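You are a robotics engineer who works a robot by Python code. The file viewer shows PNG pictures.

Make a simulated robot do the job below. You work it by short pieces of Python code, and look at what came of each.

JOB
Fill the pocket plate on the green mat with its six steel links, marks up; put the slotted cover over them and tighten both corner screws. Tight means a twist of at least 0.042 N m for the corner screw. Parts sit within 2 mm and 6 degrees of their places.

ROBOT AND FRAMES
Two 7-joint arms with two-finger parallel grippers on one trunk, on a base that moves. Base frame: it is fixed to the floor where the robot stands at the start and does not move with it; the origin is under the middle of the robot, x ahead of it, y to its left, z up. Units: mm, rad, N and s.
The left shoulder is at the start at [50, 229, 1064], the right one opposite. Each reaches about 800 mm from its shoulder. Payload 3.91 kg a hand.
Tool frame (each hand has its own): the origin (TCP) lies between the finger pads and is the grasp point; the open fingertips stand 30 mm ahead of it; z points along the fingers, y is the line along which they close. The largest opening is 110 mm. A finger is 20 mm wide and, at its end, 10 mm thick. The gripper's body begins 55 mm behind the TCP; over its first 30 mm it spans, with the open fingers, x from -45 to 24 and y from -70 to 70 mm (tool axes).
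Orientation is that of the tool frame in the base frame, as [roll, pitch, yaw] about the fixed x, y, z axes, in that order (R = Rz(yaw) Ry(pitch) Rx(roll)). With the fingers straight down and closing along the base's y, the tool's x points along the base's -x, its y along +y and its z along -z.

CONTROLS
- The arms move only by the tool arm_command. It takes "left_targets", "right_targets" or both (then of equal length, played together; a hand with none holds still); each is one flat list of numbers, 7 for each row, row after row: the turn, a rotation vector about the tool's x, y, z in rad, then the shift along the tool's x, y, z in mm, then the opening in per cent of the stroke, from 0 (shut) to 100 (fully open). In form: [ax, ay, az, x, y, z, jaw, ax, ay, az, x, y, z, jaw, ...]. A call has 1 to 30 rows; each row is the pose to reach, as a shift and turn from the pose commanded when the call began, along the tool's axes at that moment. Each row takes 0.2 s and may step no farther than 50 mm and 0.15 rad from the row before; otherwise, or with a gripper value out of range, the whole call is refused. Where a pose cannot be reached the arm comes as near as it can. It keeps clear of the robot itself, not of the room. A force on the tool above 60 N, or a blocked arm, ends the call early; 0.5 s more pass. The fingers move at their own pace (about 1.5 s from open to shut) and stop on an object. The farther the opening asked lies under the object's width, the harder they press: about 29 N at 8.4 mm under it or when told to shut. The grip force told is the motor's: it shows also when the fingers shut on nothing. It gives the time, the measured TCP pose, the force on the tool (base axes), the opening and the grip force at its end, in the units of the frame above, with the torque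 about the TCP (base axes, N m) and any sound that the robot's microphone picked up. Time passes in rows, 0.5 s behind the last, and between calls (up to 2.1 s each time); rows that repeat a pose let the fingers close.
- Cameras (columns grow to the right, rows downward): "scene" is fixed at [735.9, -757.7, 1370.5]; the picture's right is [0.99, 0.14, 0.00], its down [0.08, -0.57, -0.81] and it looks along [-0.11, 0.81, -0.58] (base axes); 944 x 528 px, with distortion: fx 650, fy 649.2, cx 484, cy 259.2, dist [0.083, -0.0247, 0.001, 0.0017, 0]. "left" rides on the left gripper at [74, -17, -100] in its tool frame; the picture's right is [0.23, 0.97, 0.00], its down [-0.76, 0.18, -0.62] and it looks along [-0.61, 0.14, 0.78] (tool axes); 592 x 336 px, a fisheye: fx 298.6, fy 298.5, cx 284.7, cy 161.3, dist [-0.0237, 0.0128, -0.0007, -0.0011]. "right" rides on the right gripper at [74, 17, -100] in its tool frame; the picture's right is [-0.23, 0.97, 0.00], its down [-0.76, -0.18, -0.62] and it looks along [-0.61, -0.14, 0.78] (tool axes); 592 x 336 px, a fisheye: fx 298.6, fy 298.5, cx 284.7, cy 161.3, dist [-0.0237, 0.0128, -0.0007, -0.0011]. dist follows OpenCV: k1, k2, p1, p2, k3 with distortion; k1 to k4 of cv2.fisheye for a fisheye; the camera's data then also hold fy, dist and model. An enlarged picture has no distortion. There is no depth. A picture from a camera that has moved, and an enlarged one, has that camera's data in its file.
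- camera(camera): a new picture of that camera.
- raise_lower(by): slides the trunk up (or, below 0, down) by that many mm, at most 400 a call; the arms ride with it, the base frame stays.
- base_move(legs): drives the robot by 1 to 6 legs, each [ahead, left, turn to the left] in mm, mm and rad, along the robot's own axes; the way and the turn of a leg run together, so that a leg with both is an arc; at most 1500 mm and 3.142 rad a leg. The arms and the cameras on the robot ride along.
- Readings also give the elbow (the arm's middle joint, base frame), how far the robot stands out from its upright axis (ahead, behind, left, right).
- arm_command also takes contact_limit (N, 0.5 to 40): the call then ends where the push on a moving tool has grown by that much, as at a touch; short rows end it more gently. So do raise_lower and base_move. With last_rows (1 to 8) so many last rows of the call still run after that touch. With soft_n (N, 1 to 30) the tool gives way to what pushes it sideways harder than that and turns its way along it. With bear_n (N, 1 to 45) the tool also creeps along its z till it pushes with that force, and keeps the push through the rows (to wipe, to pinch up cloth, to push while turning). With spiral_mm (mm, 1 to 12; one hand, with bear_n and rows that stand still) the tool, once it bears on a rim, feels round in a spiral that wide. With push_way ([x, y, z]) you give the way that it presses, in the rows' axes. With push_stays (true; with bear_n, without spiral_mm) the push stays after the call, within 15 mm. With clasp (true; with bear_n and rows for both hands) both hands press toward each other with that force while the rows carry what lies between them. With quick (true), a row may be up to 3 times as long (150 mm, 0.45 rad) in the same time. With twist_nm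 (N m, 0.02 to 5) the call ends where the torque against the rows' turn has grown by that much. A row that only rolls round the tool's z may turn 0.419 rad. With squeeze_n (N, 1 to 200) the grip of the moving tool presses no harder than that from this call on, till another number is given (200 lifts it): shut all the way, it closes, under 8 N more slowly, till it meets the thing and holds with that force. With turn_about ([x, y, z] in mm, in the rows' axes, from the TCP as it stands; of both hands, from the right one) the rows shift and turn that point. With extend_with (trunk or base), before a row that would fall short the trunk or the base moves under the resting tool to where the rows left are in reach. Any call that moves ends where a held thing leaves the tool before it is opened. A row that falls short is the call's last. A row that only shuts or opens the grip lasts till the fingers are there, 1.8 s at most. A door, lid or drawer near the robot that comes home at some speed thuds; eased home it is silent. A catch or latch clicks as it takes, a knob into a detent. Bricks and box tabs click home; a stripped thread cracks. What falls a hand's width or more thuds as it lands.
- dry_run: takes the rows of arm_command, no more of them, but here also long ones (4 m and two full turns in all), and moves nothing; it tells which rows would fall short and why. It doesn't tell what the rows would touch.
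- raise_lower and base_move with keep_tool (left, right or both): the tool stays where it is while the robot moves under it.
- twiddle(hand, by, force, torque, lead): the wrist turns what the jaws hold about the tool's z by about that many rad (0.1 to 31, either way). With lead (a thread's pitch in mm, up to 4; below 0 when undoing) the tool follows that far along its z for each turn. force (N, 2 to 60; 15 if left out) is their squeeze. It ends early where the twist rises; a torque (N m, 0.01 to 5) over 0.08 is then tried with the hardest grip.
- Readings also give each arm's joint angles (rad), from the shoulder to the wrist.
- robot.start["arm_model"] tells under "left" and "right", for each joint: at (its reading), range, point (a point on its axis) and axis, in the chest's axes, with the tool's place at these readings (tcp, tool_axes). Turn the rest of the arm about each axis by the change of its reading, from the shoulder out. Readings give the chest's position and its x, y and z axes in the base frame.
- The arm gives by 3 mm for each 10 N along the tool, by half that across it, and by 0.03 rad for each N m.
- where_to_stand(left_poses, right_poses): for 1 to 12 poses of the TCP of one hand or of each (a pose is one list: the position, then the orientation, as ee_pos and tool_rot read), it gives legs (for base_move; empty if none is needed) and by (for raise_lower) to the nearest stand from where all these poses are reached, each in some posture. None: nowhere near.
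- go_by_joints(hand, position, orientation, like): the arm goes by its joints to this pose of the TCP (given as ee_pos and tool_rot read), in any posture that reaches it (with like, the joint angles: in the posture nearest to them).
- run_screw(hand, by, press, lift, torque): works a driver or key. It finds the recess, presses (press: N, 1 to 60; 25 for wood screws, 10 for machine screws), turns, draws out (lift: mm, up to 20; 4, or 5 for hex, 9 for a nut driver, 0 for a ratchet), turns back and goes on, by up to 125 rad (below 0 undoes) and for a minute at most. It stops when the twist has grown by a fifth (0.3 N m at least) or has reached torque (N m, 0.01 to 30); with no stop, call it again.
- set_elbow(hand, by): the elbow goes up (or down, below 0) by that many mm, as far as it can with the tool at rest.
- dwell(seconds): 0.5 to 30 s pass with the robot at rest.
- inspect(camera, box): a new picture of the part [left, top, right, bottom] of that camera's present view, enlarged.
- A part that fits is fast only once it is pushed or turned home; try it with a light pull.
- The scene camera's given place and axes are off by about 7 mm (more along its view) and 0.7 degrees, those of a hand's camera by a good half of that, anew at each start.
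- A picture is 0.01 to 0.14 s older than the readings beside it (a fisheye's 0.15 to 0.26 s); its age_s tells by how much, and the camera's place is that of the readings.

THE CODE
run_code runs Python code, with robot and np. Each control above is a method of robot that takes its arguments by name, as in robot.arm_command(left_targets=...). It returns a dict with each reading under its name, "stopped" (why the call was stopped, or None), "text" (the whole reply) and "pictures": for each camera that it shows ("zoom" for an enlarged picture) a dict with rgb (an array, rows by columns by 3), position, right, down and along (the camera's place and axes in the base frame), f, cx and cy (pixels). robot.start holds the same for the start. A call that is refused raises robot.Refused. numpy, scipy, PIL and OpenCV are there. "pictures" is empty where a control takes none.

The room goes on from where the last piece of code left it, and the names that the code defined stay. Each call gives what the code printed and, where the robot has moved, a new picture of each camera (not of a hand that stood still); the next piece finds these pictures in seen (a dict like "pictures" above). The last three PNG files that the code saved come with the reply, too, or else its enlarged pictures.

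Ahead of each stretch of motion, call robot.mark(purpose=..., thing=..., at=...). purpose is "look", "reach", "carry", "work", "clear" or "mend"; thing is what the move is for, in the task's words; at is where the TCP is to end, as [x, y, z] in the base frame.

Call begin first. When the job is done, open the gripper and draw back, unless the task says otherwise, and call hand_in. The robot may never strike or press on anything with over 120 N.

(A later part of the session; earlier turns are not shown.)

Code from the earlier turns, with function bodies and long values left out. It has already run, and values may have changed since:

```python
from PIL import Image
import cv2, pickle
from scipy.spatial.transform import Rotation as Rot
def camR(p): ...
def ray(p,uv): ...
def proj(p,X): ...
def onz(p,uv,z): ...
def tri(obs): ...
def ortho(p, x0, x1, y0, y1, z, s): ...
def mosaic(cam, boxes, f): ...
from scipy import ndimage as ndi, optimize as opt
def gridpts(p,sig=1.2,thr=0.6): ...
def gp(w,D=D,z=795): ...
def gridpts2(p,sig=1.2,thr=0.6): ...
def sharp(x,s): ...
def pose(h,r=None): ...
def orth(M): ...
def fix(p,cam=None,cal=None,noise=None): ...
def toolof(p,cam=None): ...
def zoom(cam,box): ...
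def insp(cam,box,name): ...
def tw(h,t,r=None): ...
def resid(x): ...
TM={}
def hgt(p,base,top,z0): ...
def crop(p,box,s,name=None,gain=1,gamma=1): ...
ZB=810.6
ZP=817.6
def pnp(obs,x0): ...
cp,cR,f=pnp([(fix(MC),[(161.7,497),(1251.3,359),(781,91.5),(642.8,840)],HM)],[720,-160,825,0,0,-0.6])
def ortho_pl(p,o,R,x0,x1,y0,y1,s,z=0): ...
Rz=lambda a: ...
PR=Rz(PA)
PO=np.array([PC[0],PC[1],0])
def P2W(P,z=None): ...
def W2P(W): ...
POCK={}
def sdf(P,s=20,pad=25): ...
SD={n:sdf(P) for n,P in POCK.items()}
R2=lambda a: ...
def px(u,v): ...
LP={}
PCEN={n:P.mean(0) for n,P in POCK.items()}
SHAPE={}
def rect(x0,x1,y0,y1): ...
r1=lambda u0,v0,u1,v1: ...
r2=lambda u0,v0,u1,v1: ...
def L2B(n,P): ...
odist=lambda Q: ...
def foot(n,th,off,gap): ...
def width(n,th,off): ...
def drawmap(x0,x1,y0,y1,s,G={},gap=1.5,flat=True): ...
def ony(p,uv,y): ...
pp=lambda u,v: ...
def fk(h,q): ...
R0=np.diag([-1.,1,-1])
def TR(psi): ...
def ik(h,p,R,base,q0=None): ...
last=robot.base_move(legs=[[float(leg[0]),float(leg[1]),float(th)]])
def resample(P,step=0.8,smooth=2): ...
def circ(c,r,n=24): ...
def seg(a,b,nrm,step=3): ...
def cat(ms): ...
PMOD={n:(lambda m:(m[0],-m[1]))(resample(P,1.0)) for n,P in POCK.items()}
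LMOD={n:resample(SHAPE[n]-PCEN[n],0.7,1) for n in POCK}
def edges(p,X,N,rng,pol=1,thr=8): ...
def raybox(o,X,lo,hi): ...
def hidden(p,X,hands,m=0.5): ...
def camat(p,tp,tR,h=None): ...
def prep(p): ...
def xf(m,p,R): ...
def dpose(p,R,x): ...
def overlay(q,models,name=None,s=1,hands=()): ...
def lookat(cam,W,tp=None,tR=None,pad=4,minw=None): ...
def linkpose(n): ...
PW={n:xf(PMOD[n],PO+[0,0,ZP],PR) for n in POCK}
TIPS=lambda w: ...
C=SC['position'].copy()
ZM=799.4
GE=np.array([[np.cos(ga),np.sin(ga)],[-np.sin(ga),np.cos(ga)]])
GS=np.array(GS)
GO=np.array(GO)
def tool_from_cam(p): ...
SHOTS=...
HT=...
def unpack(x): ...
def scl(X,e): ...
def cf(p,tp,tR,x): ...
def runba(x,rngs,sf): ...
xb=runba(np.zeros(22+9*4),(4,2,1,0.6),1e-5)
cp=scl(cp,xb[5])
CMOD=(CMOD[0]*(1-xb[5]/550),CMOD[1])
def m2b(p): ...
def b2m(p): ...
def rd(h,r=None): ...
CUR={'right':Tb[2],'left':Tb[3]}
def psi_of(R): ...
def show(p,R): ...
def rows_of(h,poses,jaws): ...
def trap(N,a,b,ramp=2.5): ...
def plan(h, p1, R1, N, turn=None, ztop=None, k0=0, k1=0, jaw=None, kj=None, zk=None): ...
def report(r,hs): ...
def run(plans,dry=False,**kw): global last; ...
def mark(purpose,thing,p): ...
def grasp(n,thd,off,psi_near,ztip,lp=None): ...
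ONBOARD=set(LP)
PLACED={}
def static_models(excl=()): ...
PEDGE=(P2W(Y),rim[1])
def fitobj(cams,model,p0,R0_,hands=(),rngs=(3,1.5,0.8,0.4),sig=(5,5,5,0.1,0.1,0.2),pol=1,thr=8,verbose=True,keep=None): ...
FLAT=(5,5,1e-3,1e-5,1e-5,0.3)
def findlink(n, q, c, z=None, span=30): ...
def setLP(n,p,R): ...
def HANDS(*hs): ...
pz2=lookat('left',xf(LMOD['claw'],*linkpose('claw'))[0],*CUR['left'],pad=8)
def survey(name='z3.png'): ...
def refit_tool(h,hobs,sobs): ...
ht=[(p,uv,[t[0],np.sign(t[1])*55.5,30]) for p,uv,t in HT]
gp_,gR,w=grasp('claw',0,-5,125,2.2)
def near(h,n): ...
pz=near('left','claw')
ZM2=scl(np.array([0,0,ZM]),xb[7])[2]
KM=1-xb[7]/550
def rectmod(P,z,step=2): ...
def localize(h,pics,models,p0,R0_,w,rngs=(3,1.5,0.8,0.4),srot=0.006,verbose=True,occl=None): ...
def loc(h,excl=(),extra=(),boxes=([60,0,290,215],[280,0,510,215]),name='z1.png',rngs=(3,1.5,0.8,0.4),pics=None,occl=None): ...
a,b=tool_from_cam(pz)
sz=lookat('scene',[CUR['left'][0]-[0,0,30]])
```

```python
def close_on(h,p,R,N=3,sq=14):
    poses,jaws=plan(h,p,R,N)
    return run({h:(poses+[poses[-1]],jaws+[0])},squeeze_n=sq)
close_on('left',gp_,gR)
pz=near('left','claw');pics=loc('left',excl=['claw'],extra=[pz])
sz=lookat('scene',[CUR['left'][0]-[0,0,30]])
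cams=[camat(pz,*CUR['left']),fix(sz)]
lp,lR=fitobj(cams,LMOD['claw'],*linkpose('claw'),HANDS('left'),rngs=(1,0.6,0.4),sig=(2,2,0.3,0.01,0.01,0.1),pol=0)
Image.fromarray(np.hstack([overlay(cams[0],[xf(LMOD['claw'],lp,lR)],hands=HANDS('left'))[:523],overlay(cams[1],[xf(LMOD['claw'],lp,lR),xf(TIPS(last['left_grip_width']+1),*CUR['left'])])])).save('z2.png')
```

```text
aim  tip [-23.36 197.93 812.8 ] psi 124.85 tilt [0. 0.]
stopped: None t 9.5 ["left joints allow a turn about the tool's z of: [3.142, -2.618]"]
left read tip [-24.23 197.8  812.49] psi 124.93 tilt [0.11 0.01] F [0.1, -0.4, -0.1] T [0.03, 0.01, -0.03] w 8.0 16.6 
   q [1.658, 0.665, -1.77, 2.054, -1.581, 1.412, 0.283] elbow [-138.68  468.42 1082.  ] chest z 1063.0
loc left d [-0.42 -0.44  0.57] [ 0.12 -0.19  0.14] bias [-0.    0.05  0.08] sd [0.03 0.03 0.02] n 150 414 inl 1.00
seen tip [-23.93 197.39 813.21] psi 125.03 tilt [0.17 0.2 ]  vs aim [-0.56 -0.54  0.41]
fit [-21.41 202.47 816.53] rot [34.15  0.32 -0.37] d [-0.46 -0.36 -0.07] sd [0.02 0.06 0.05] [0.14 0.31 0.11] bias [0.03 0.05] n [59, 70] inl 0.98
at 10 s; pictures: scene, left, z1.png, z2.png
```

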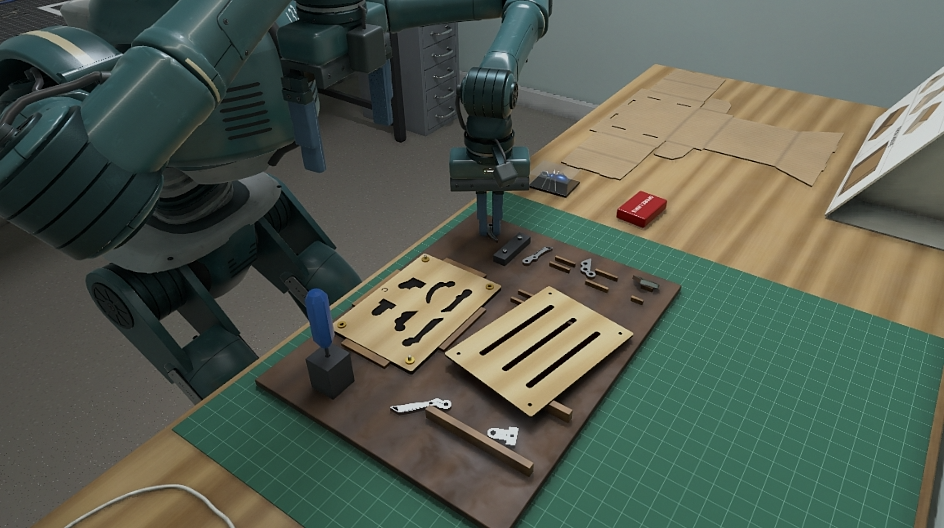

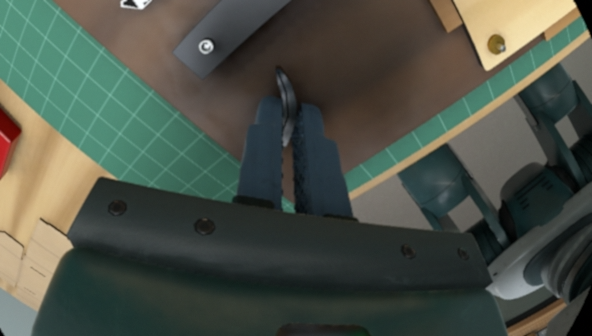

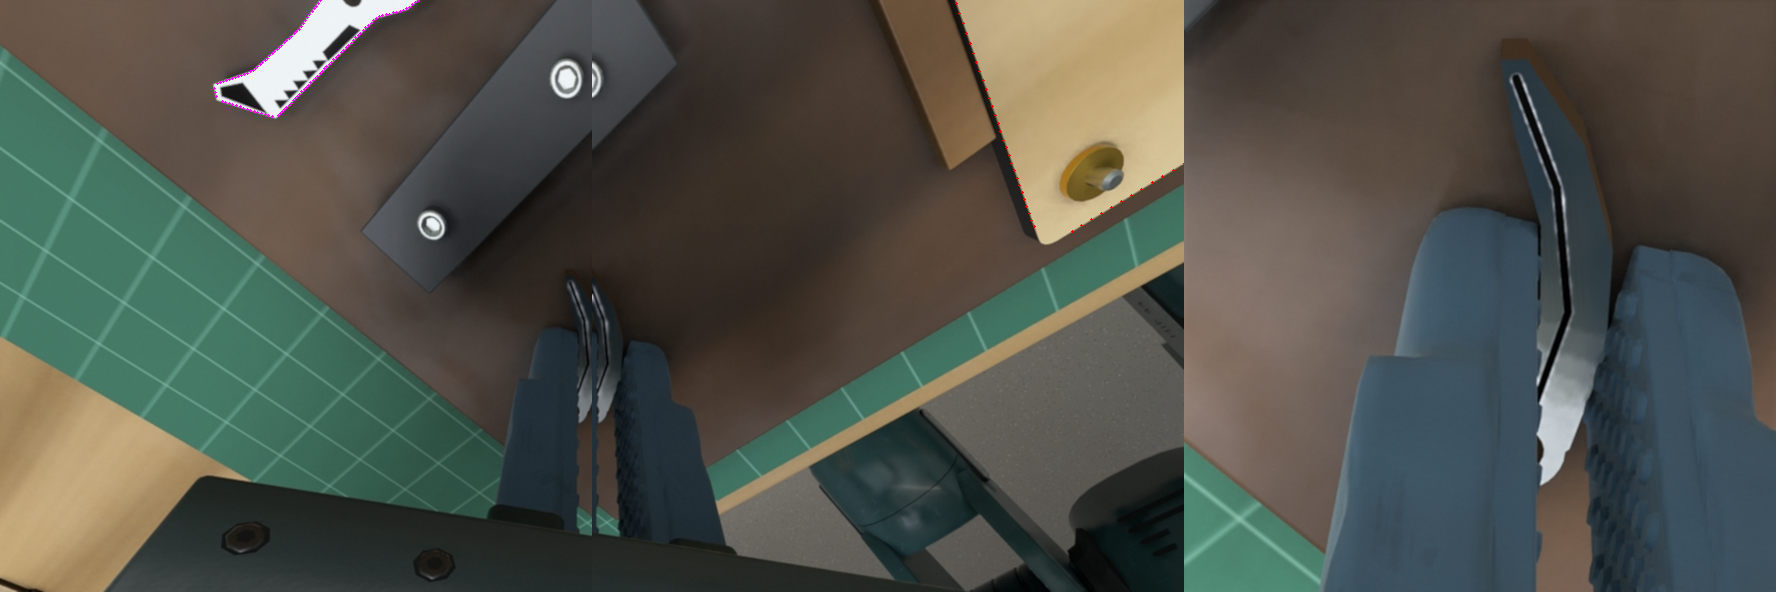

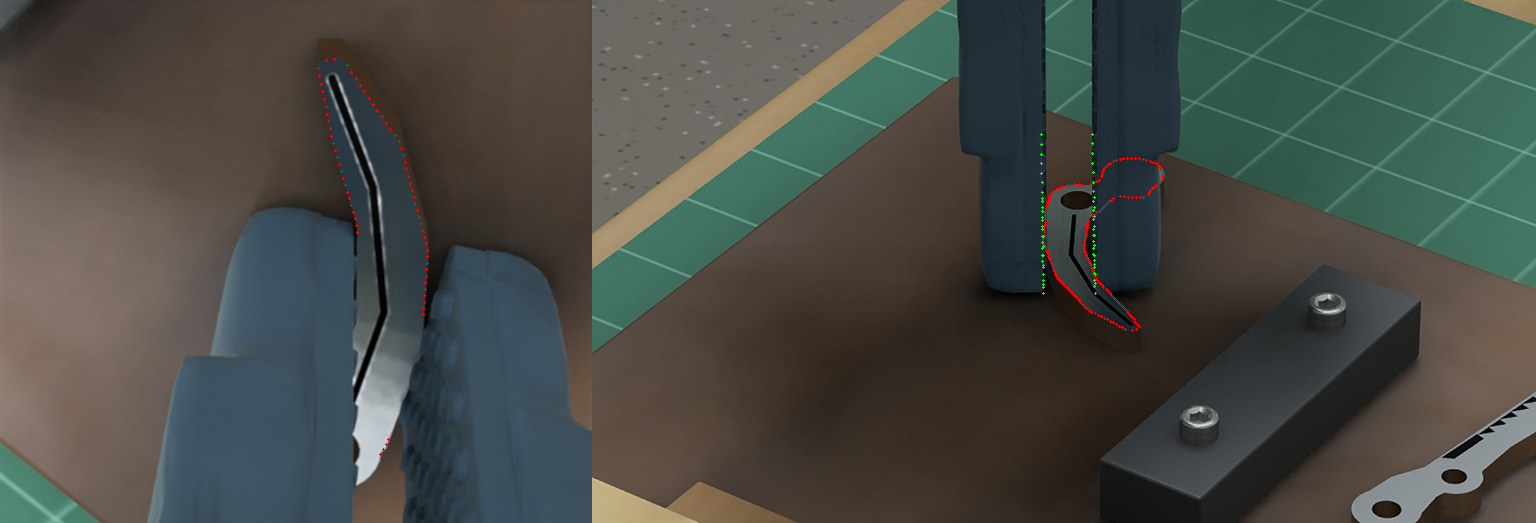

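```python
INH={}
def hold(h,n,lp,lR):
    tp,tR=CUR[h];INH[h]=(n,tR.T@(lp-tp),tR.T@lR);ONBOARD.discard(n)
def held(h):
    n,a,B=INH[h];tp,tR=CUR[h];return tp+tR@a,tR@B
PLT=[PO+[0,0,ZP],PR]
def pocketpose(n,zb): return PLT[0]+PLT[1]@np.r_[PCEN[n],zb+6],PLT[1]
def placepose(h,zb):
    n,a,B=INH[h];p,R=pocketpose(n,zb);tR=R@B.T;return p-tR@a,tR
def margin(n,lp,lR):
    X=(np.c_[SHAPE[n]-PCEN[n],np.full(len(SHAPE[n]),-6)]@lR.T+lp-PLT[0])@PLT[1]
    print(n,'offset',(X[:,:2]-SHAPE[n]).mean(0),'yaw %.2f'%Rot.from_matrix(PLT[1].T@lR).as_euler('zyx',degrees=True)[0],'min gap %.2f'%(-SD[n](X).max()),'bottom over plate %.2f..%.2f'%(X[:,2].min(),X[:,2].max()))
    return -SD[n](X).max()
def link_occl(n,lp,lR,m=1.0):
    def f(q,X):
        o=(q['position']-lp)@lR;Y=(X-lp)@lR;out=np.zeros(len(X),bool)
        for z in(0,-1.5,-3,-4.5,-6):
            t=(z-o[2])/(Y[:,2]-o[2]);out|=(t<1.001)&(SD[n]((o+(Y-o)*t[:,None])[:,:2]+PCEN[n])<m)
        return out
    return f
def see_link(h,n,lp,lR,sig=(1,1,0.5,0.02,0.02,0.03),rngs=(1,0.6,0.4),lrngs=(3,1.5,0.8,0.4)):
    global pz,sz,cams
    pz=lookat(h,xf(LMOD[n],lp,lR)[0],*CUR[h],pad=10);old=CUR[h]
    loc(h,excl=[n],extra=[pz],occl=link_occl(n,lp,lR,2),rngs=lrngs)
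    if h in INH: lp,lR=held(h)
    sz=lookat('scene',[lp]);cams=[camat(pz,*CUR[h]),fix(sz)]
    lp,lR=fitobj(cams,LMOD[n],lp,lR,HANDS(h),rngs=rngs,sig=sig,pol=0)
    ms=[xf(LMOD[n],lp,lR),PW[n]];c=proj(cams[1],lp)[0]
    Image.fromarray(np.hstack([overlay(cams[0],ms,hands=HANDS(h),s=1.25),overlay(crop(cams[1],(c[0]-220,c[1]-185,c[0]+220,c[1]+185.01),2),ms,hands=HANDS(h))])).save('z2.png')
    return lp,lR
hold('left','claw',lp,lR)
p1,R1=placepose('left',2.5);print(show(p1,R1))
mark('carry','steel link (curved)',placepose('left',-2.5)[0])
run({'left':plan('left',p1,R1,13,k0=1,k1=2,zk=[(4,845),(8,845)])})
lp,lR=see_link('left','claw',*held('left'));hold('left','claw',lp,lR);margin('claw',lp,lR)
```

```text
tip [ -4.8   36.93 822.74] psi 90.88 tilt [0.72 0.2 ]
aim  tip [ -4.8   36.93 822.74] psi 90.88 tilt [0.72 0.2 ]
stopped: None t 11.8 ['left hand out of reach, approached as far as the arm can: row 10 (row 10: the arm would meet the other arm; short by 7.0 mm and 0.035 rad)', "left joints allow a turn about the tool's z of: [2.793, -3.316]"]
left read tip [ -6.36  46.06 841.03] psi 93.76 tilt [0.26 0.02] F [0.2, -0.3, -0.6] T [-0.01, 0.03, 0.0] w 8.0 16.4 
   q [1.682, 0.178, -1.682, 1.761, -1.485, 1.459, -0.073] elbow [ -69.61  338.88 1094.9 ] chest z 1061.8
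loc left d [2.27 3.01 2.15] [-0.05 -0.01  1.04] bias [0.05 0.05 0.05] sd [0.01 0.03 0.02] n 754 48 inl 0.93
seen tip [ -5.61  49.75 843.18] psi 94.80 tilt [ 0.29 -0.01]  vs aim [0.75 3.69 2.15]
fit [ -0.92  53.04 846.5 ] rot [ 3.44 -0.5  -0.57] d [-0.04  0.17  0.  ] sd [0.05 0.1  0.08] [0.36 0.48 0.16] bias [0.03 0.01] n [60, 36] inl 0.83
claw offset [-0.98 13.26] yaw 3.44 min gap -13.13 bottom over plate 22.67..23.25
at 12 s; pictures: scene, left, z1.png, z2.png
```

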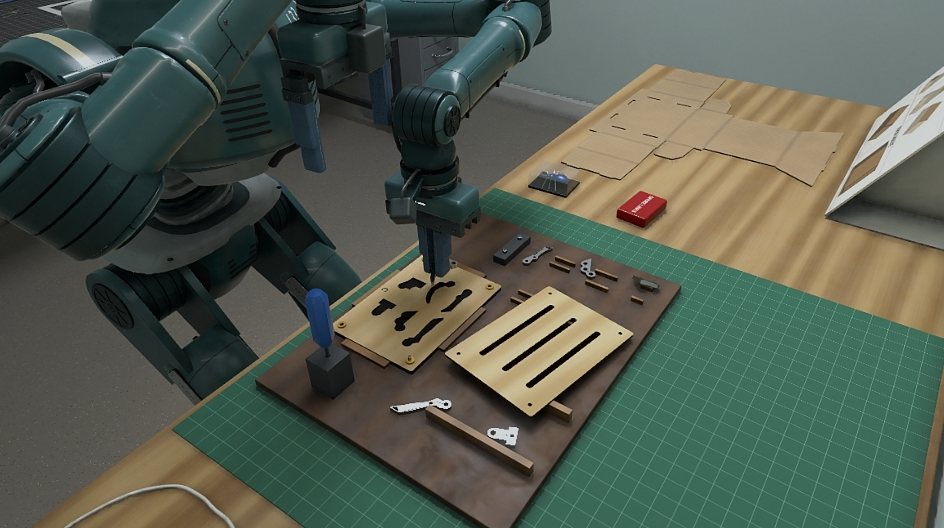

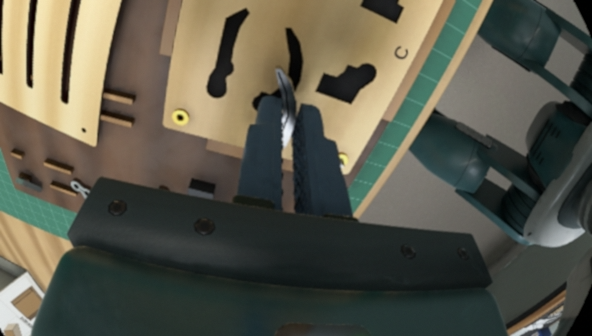

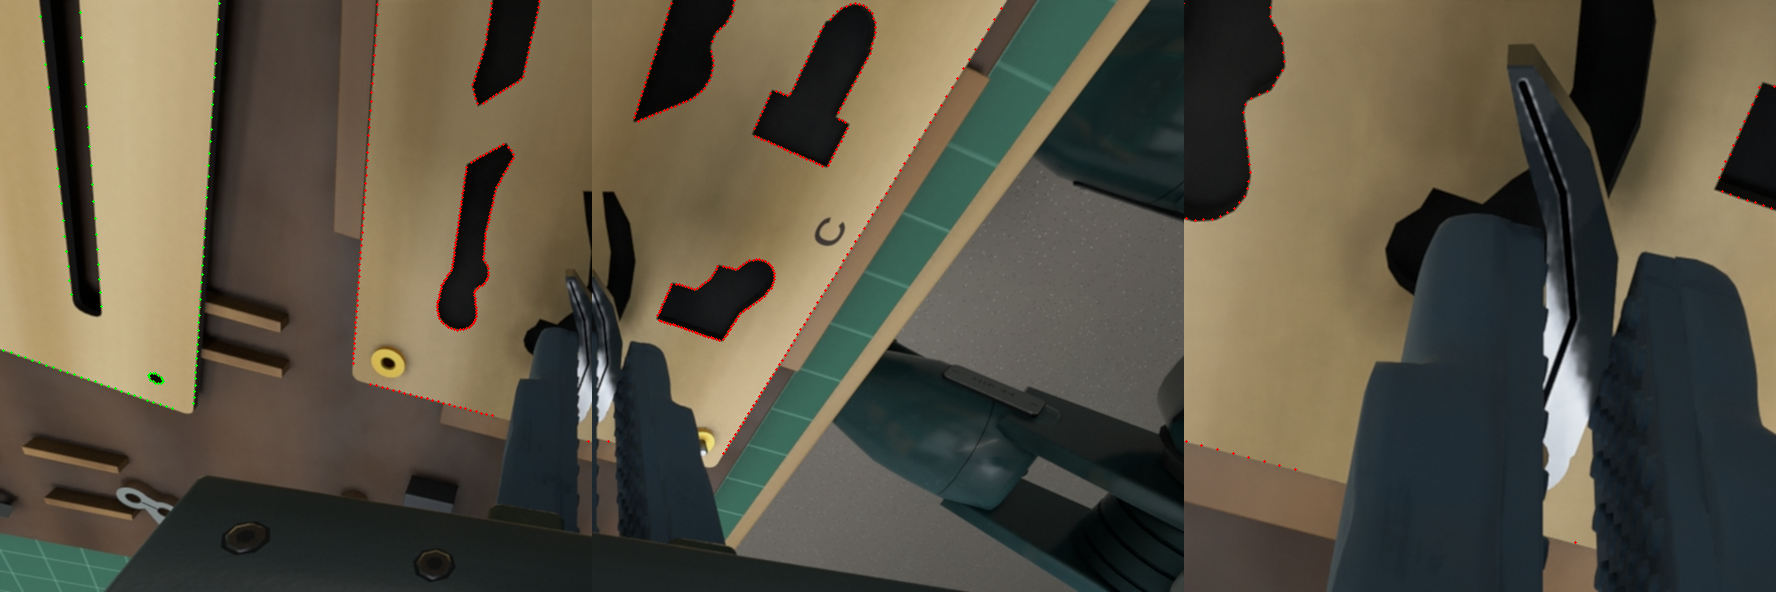

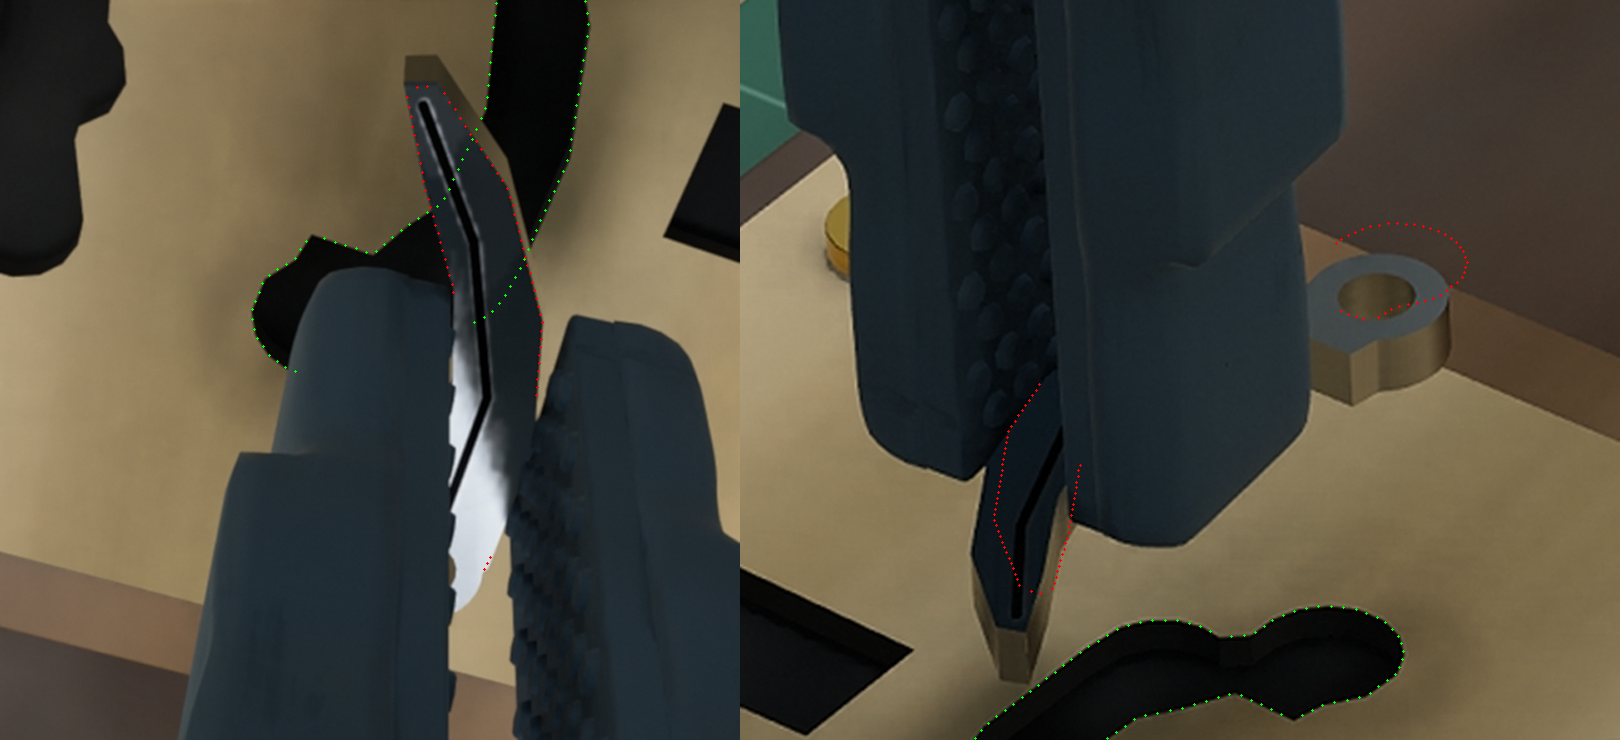

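```python
r=robot.camera(camera='left');print(r['text'],r['pictures']['left']['age_s'],r.keys())
print(pz['age_s'],sz['age_s'])
lp,lR=see_link('left','claw',*held('left'));margin('claw',lp,lR)
print(pz['age_s'],sz['age_s'])
print(show(*CUR['right']),W2P(last['right_elbow']))
a,b=tool_from_cam(pz);print(show(b2m(a),Rz(-xb[3])@b))
```

```text
taken 0.228 dict_keys(['stopped', 'text', 'taken', 'pictures'])
0.228 0.092
loc left d [1.13 1.5  1.08] [-0.01 -0.01  0.52] bias [0.05 0.05 0.05] sd [0.01 0.03 0.02] n 753 45 inl 0.93
seen tip [ -5.61  49.74 843.19] psi 94.80 tilt [ 0.29 -0.  ]  vs aim [-0.   -0.    0.01]
fit [ -0.89  52.98 846.56] rot [ 3.49 -0.86 -0.59] d [ 0.03 -0.06  0.05] sd [0.05 0.1  0.08] [0.36 0.47 0.16] bias [0.03 0.02] n [58, 36] inl 0.84
claw offset [-0.91 13.19] yaw 3.49 min gap -13.06 bottom over plate 22.68..23.38
0.228 0.092
tip [ -38.66  -41.23 1052.17] psi 8.08 tilt [-0.12  0.08] [ -17.52 -309.85 1134.6 ]
tip [ -4.95  46.63 841.59] psi 93.63 tilt [ 0.31 -0.01]
at 12 s; pictures: z1.png, z2.png
```

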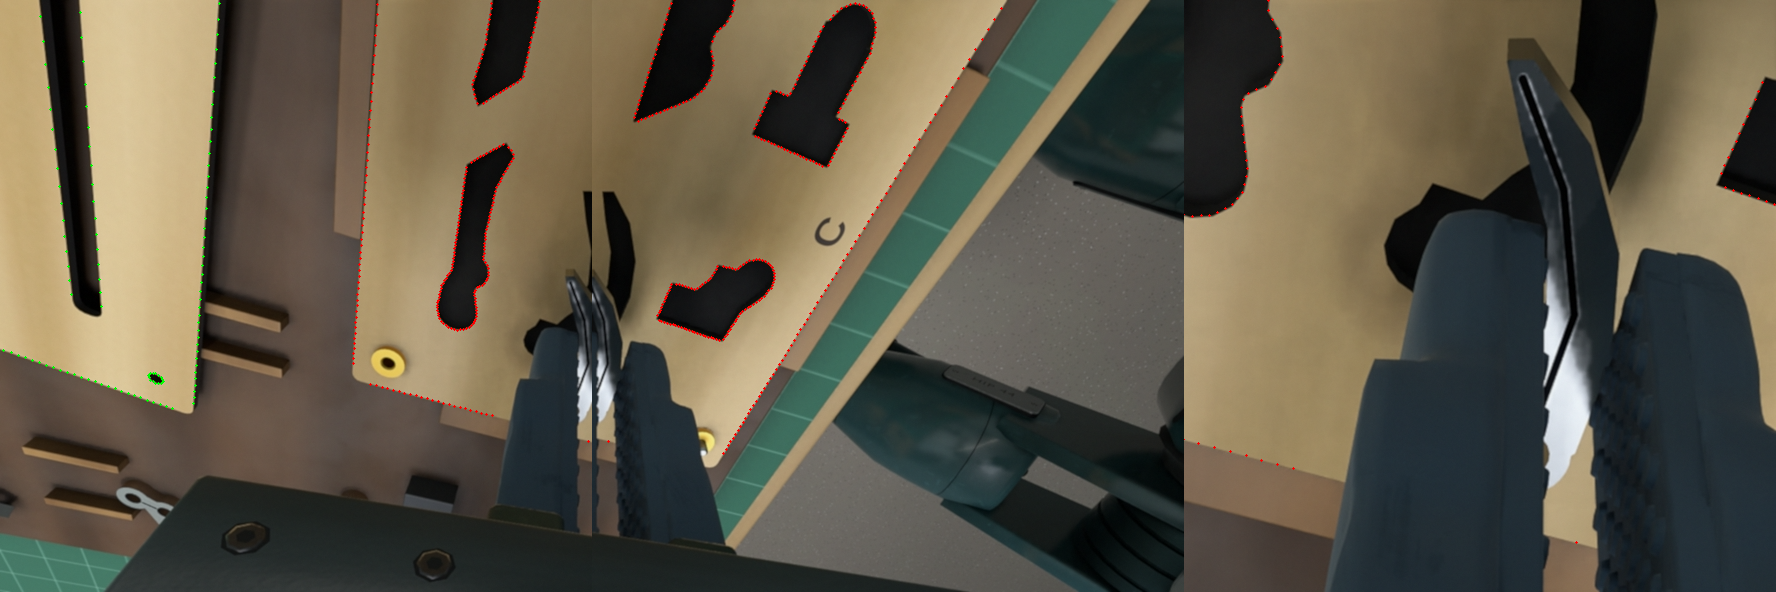

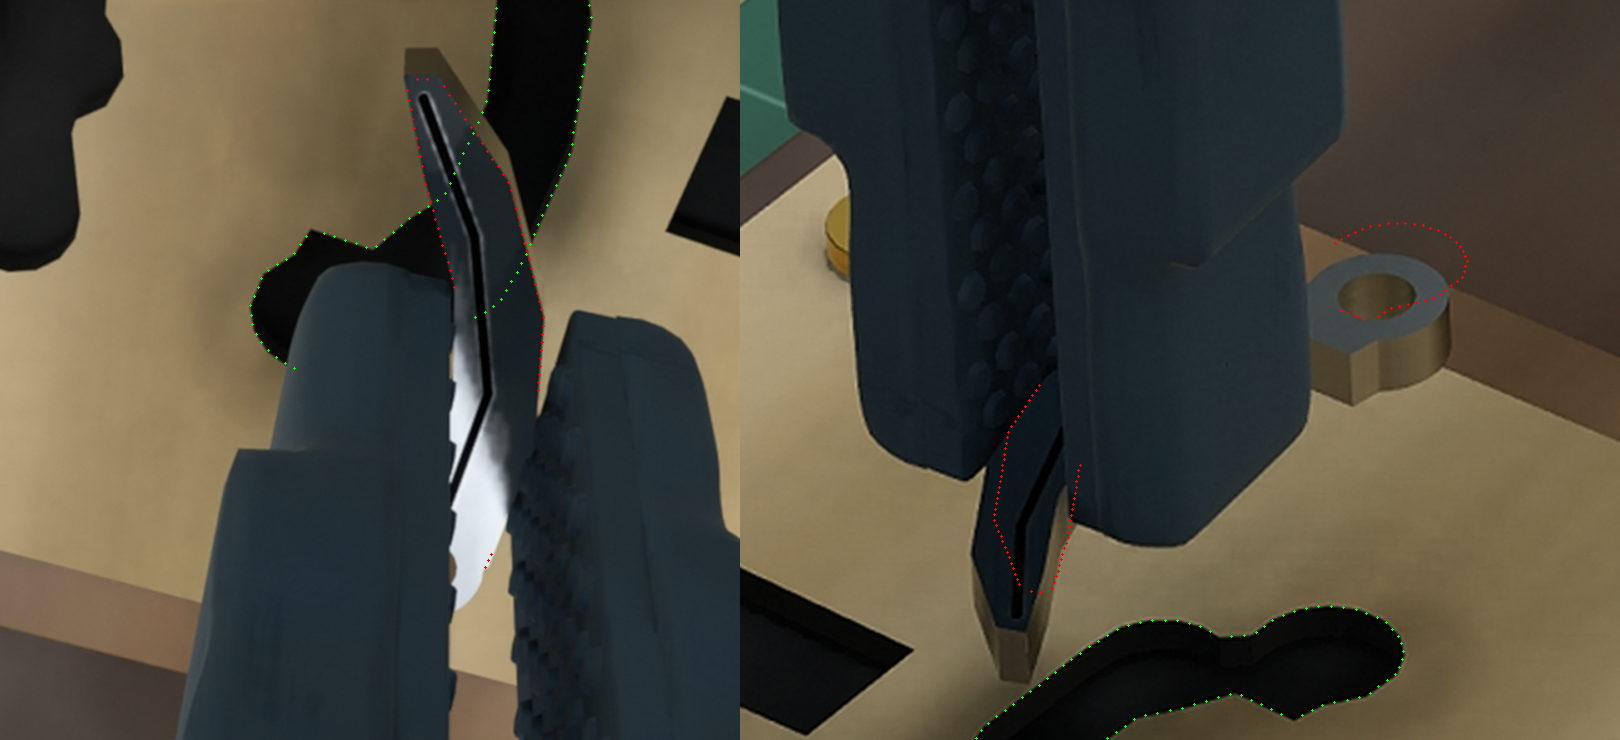

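```python
def settle(pl,k=2): return pl[0]+[pl[0][-1]]*k,pl[1]+[pl[1][-1]]*k
def go(plans,**kw):
    t=robot.dry_run(**{h+'_targets':rows_of(h,*pl) for h,pl in plans.items()})['text']
    if not t.startswith('every row is in reach'): raise RuntimeError('dry run: '+t)
    return run(plans,**kw)
a,b=tool_from_cam(pz);CUR['left']=((b2m(a)+rd('left')[0])/2+[0,0,0.7],Rz(-xb[3])@b)
n_,a_,B_=INH['left']
Bl=Rot.from_matrix(R0@B_).as_euler('zyx');INH['left']=(n_,a_,R0@Rot.from_euler('zyx',[Bl[0],Bl[1]*0.3,Bl[2]*0.3]).as_matrix())
p1,R1=placepose('left',2.5)
pr_=plan('right',P2W([40,-190],1050),TR(8),8,k1=1)
pl=plan('left',p1,R1,8,k0=2,k1=1,zk=[(2,CUR['left'][0][2]-30)])
go({'left':settle(pl),'right':settle(pr_)})
lp,lR=see_link('left','claw',*held('left'));hold('left','claw',lp,lR);margin('claw',lp,lR)
```

```text
aim  tip [ -4.79  36.72 822.8 ] psi 91.36 tilt [-0.05  0.17]
aim  tip [  40. -190. 1020.] psi 8.00 tilt [ 0. -0.]
stopped: None t 13.9 ["left joints allow a turn about the tool's z of: [2.793, -3.142]", "right joints allow a turn about the tool's z of: [5.411, -0.698]"]
left read tip [ -4.38  36.9  820.4 ] psi 91.47 tilt [0.31 0.47] F [1.3, 0.5, 0.1] T [0.03, 0.01, -0.01] w 8.0 16.2 
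   q [1.646, 0.141, -1.716, 1.731, -1.524, 1.433, -0.105] elbow [ -63.77  325.7  1082.4 ] chest z 1064.5
right read tip [  39.34 -192.46 1019.36] psi 8.15 tilt [-0.18  0.07] F [-0.1, 0.3, -0.5] T [-0.03, -0.02, 0.02] w 110.1 0.1 
   q [2.014, 1.052, -1.525, 1.908, -1.204, 1.897, -2.22] elbow [-110.74 -426.99 1139.  ] chest z 1064.5
loc left d [0.5  1.41 0.55] [-0.05 -0.12  0.05] bias [0.04 0.02 0.05] sd [0.01 0.02 0.02] n 741 23 inl 0.96
seen tip [ -4.69  38.3  822.15] psi 91.46 tilt [0.25 0.32]  vs aim [ 0.11  1.58 -0.65]
fit [  0.14  41.34 824.89] rot [0.34 0.41 0.4 ] d [-0.05  0.04 -0.59] sd [0.02 0.07 0.06] [0.2  0.24 0.06] bias [0.07 0.02] n [48, 89] inl 0.86
claw offset [-0.01  1.66] yaw 0.34 min gap -1.11 bottom over plate 1.04..1.45
at 14 s; pictures: scene, right, left, z1.png, z2.png
```

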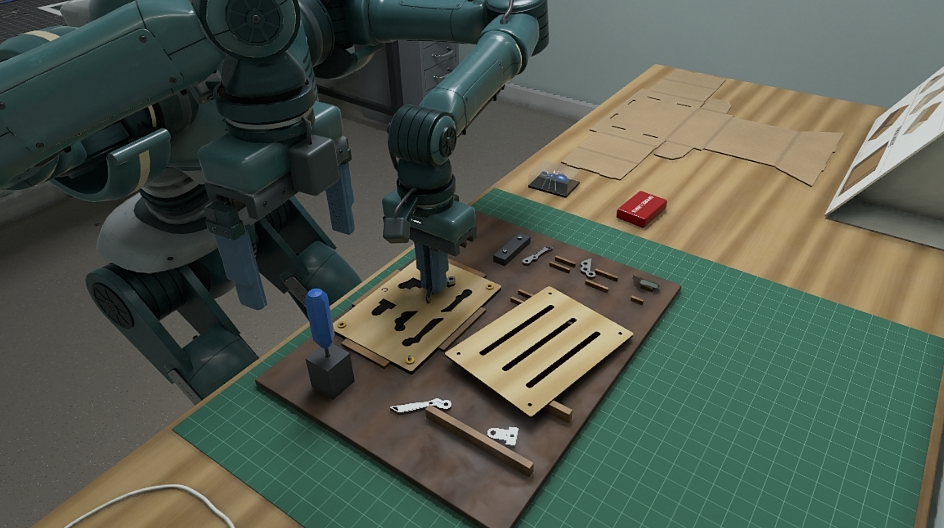

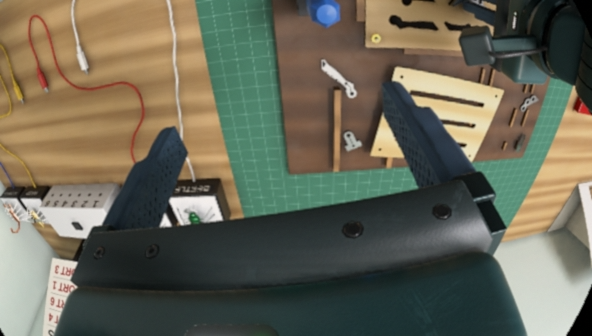

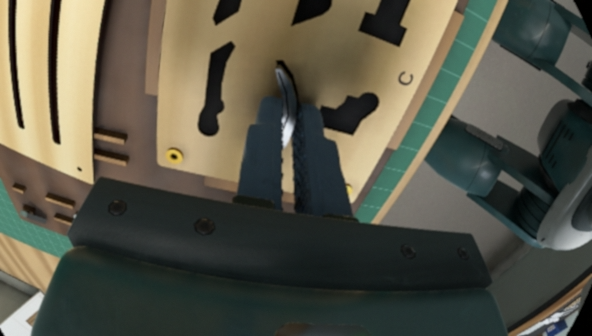

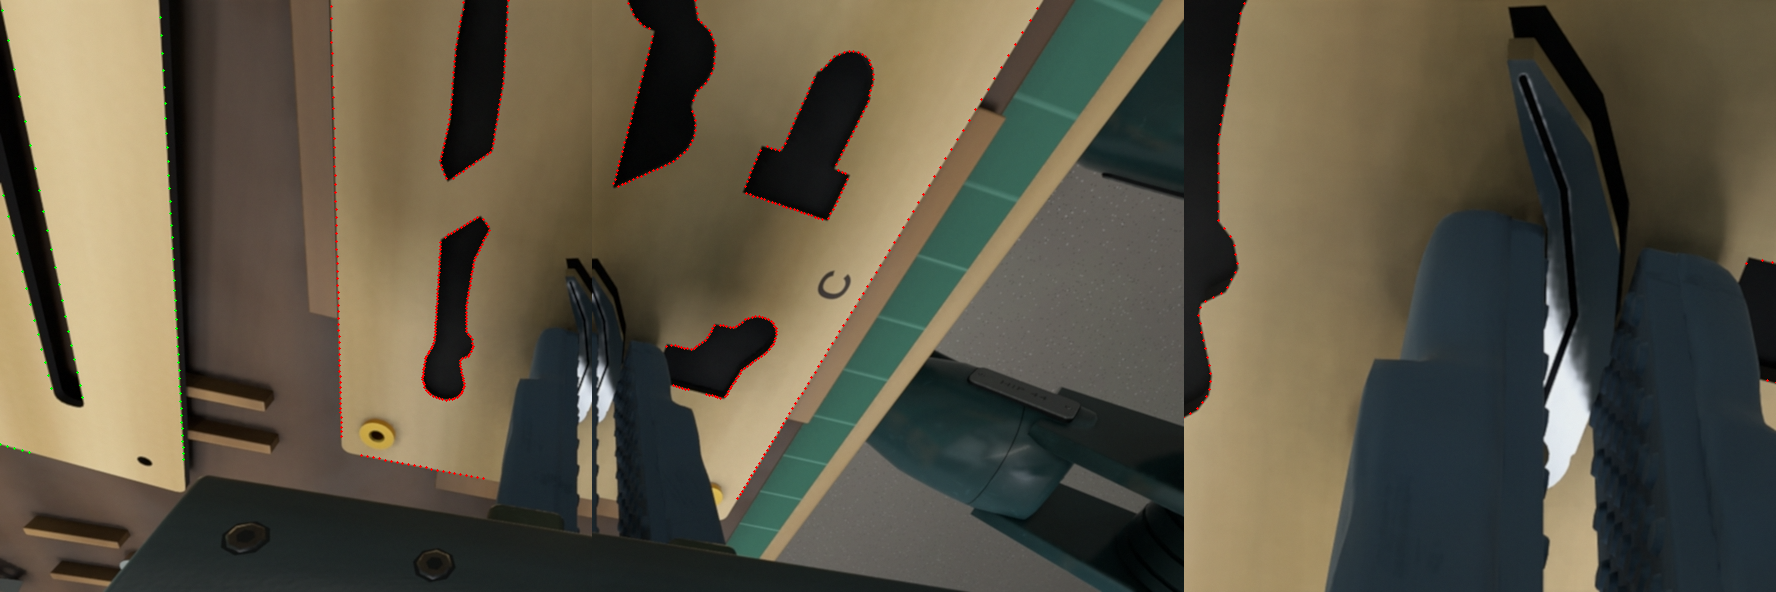

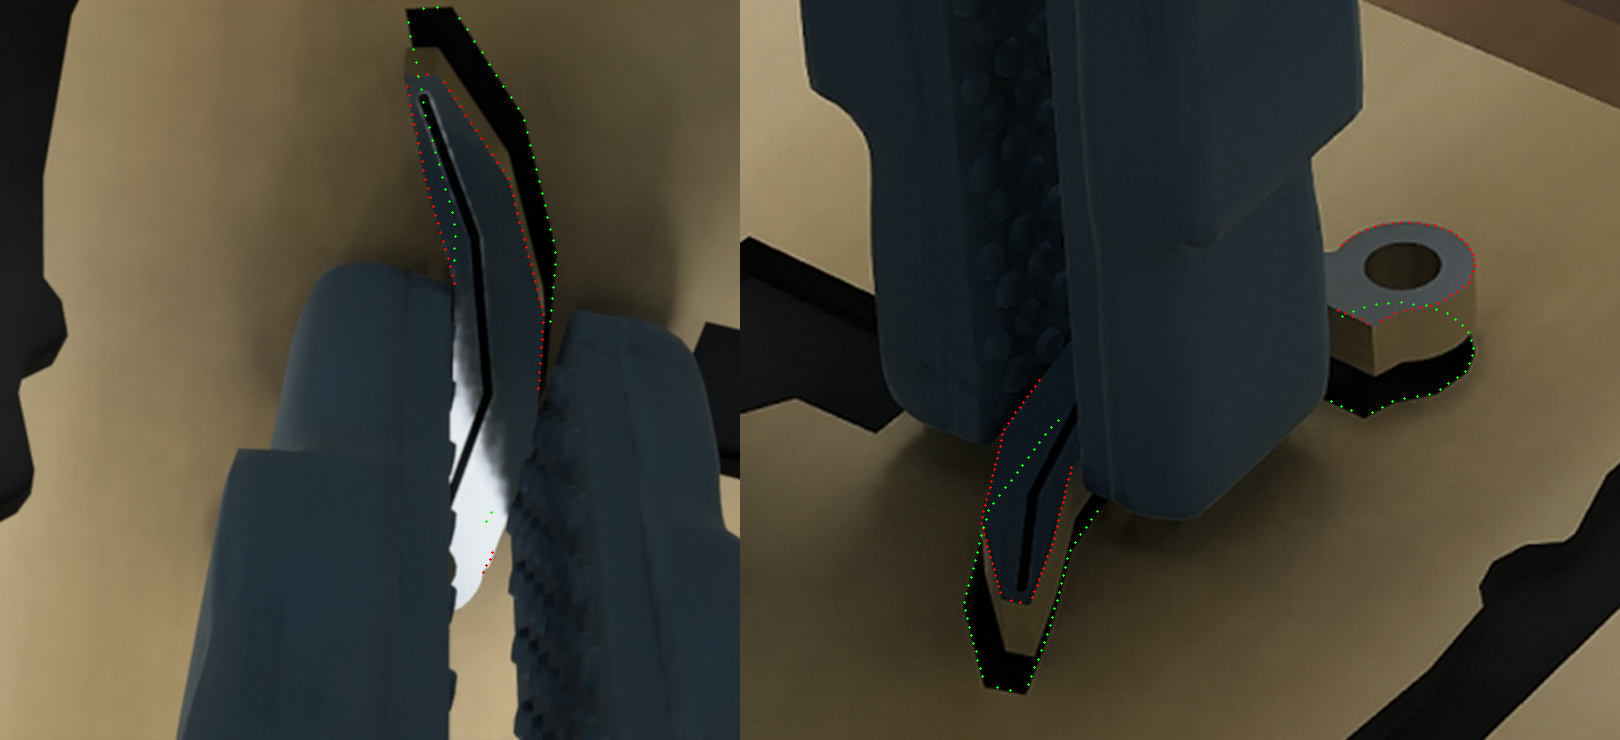

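```python
def aligned(h,zb,tilt=0.0):
    n,a,B=INH[h];lp,lR=held(h);p,R=pocketpose(n,zb)
    v=Rot.from_matrix(R@lR.T).as_rotvec()*[tilt,tilt,1];tR=Rot.from_rotvec(v).as_matrix()@CUR[h][1]
    b=a+B@[0,0,-6]
    return p-[0,0,6]-tR@b,tR
def check(h,**kw):
    n=INH[h][0];lp,lR=see_link(h,n,*held(h),**kw);hold(h,n,lp,lR);return margin(n,lp,lR)
run({'left':settle(plan('left',*aligned('left',0.7),2))})
check('left')
```

```text
aim  tip [ -4.7   36.66 821.56] psi 91.12 tilt [0.26 0.32]
stopped: None t 14.8 ["left joints allow a turn about the tool's z of: [2.793, -3.142]"]
left read tip [ -5.82  35.92 821.1 ] psi 90.95 tilt [0.31 0.35] F [0.0, -0.3, 1.0] T [0.02, -0.03, -0.01] w 8.0 16.4 
   q [1.646, 0.138, -1.714, 1.73, -1.524, 1.433, -0.11] elbow [ -61.24  324.82 1084.2 ] chest z 1064.5
loc left d [0.55 0.32 0.46] [-0.01  0.01 -0.  ] bias [0.04 0.03 0.05] sd [0.01 0.02 0.02] n 743 25 inl 0.96
seen tip [ -4.91  36.81 821.79] psi 91.03 tilt [0.28 0.32]  vs aim [-0.21  0.15  0.23]
fit [  0.05  39.64 825.11] rot [-0.1   0.39  0.4 ] d [ 0.11 -0.17  0.58] sd [0.02 0.06 0.05] [0.17 0.22 0.06] bias [0.03 0.01] n [46, 90] inl 0.96
claw offset [-0.1  -0.03] yaw -0.10 min gap 0.47 bottom over plate 1.26..1.67
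at 15 s; pictures: scene, z1.png, z2.png
```

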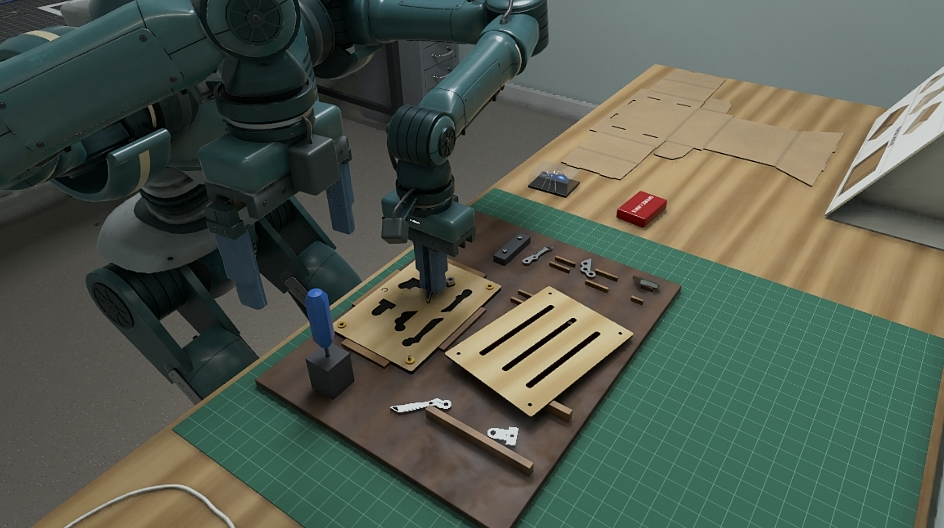

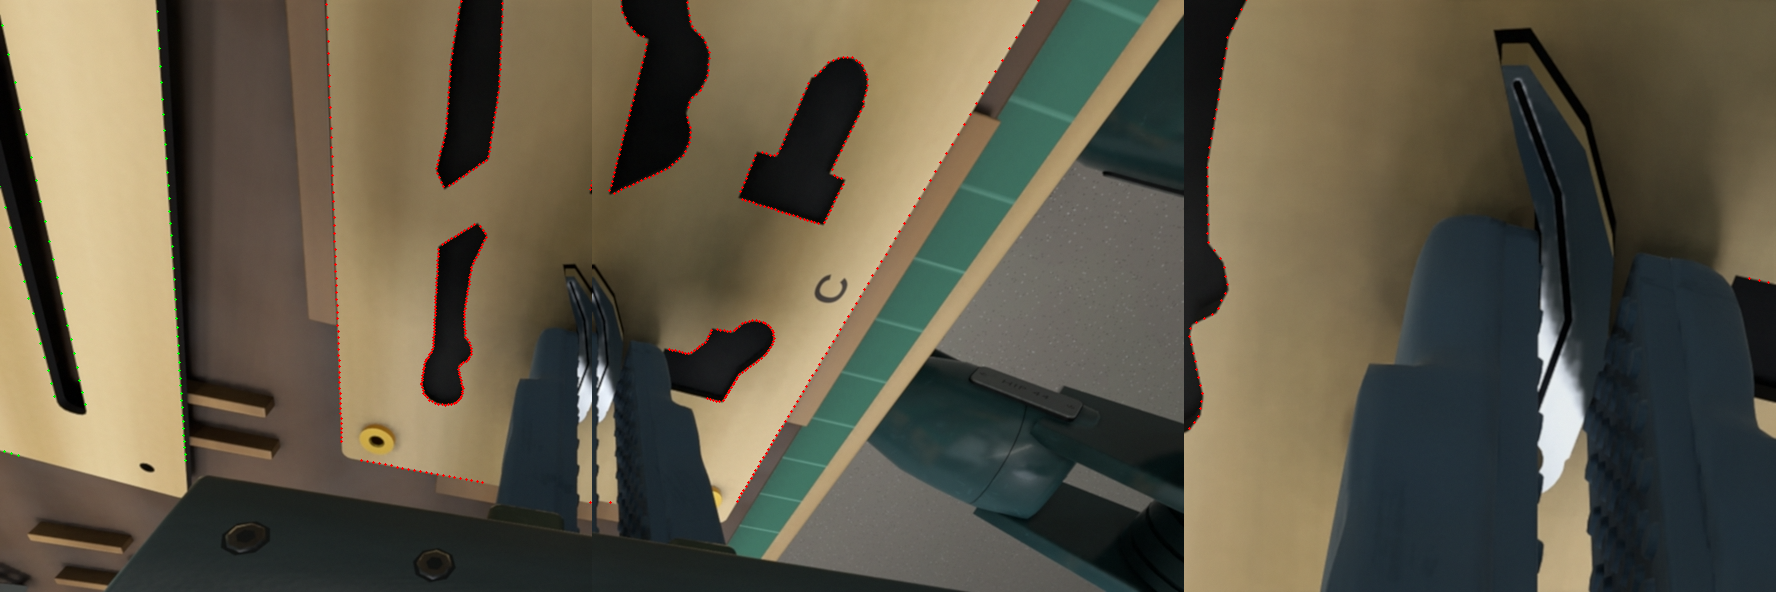

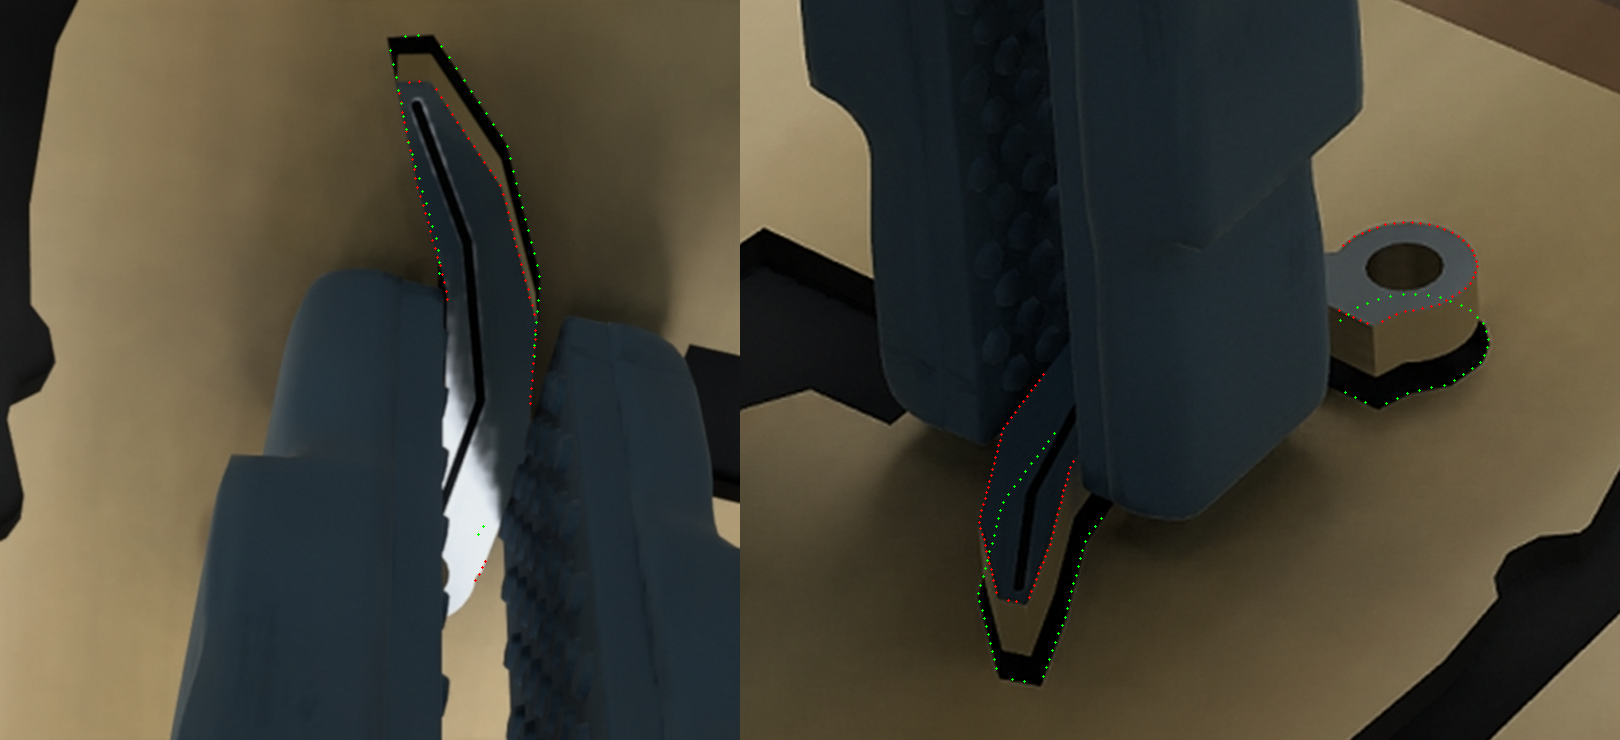

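```python
run({'left':settle(plan('left',*aligned('left',-2.4),3),1)},contact_limit=5)
check('left')
```

```text
aim  tip [ -4.8   36.83 817.87] psi 91.13 tilt [0.28 0.32]
stopped: None t 15.8 ["left joints allow a turn about the tool's z of: [2.793, -3.142]"]
left read tip [ -3.83  35.34 819.3 ] psi 90.95 tilt [0.37 0.41] F [0.0, 0.2, 1.7] T [-0.07, -0.03, 0.01] w 8.1 16.9 
   q [1.641, 0.134, -1.717, 1.726, -1.529, 1.428, -0.112] elbow [ -60.17  324.   1080.2 ] chest z 1064.6
loc left d [-0.08  0.17  0.6 ] [-0.06  0.06 -0.05] bias [0.04 0.02 0.05] sd [0.01 0.02 0.02] n 745 25 inl 0.96
seen tip [ -4.47  36.16 819.18] psi 90.99 tilt [0.3  0.28]  vs aim [ 0.33 -0.67  1.31]
fit [  0.48  39.02 822.47] rot [-0.16  0.19  0.12] d [-0.01  0.04 -0.04] sd [0.02 0.05 0.05] [0.19 0.23 0.06] bias [0.08 0.02] n [55, 92] inl 0.95
claw offset [ 0.35 -0.68] yaw -0.16 min gap -0.22 bottom over plate -1.21..-1.08
at 16 s; pictures: scene, z1.png, z2.png
```

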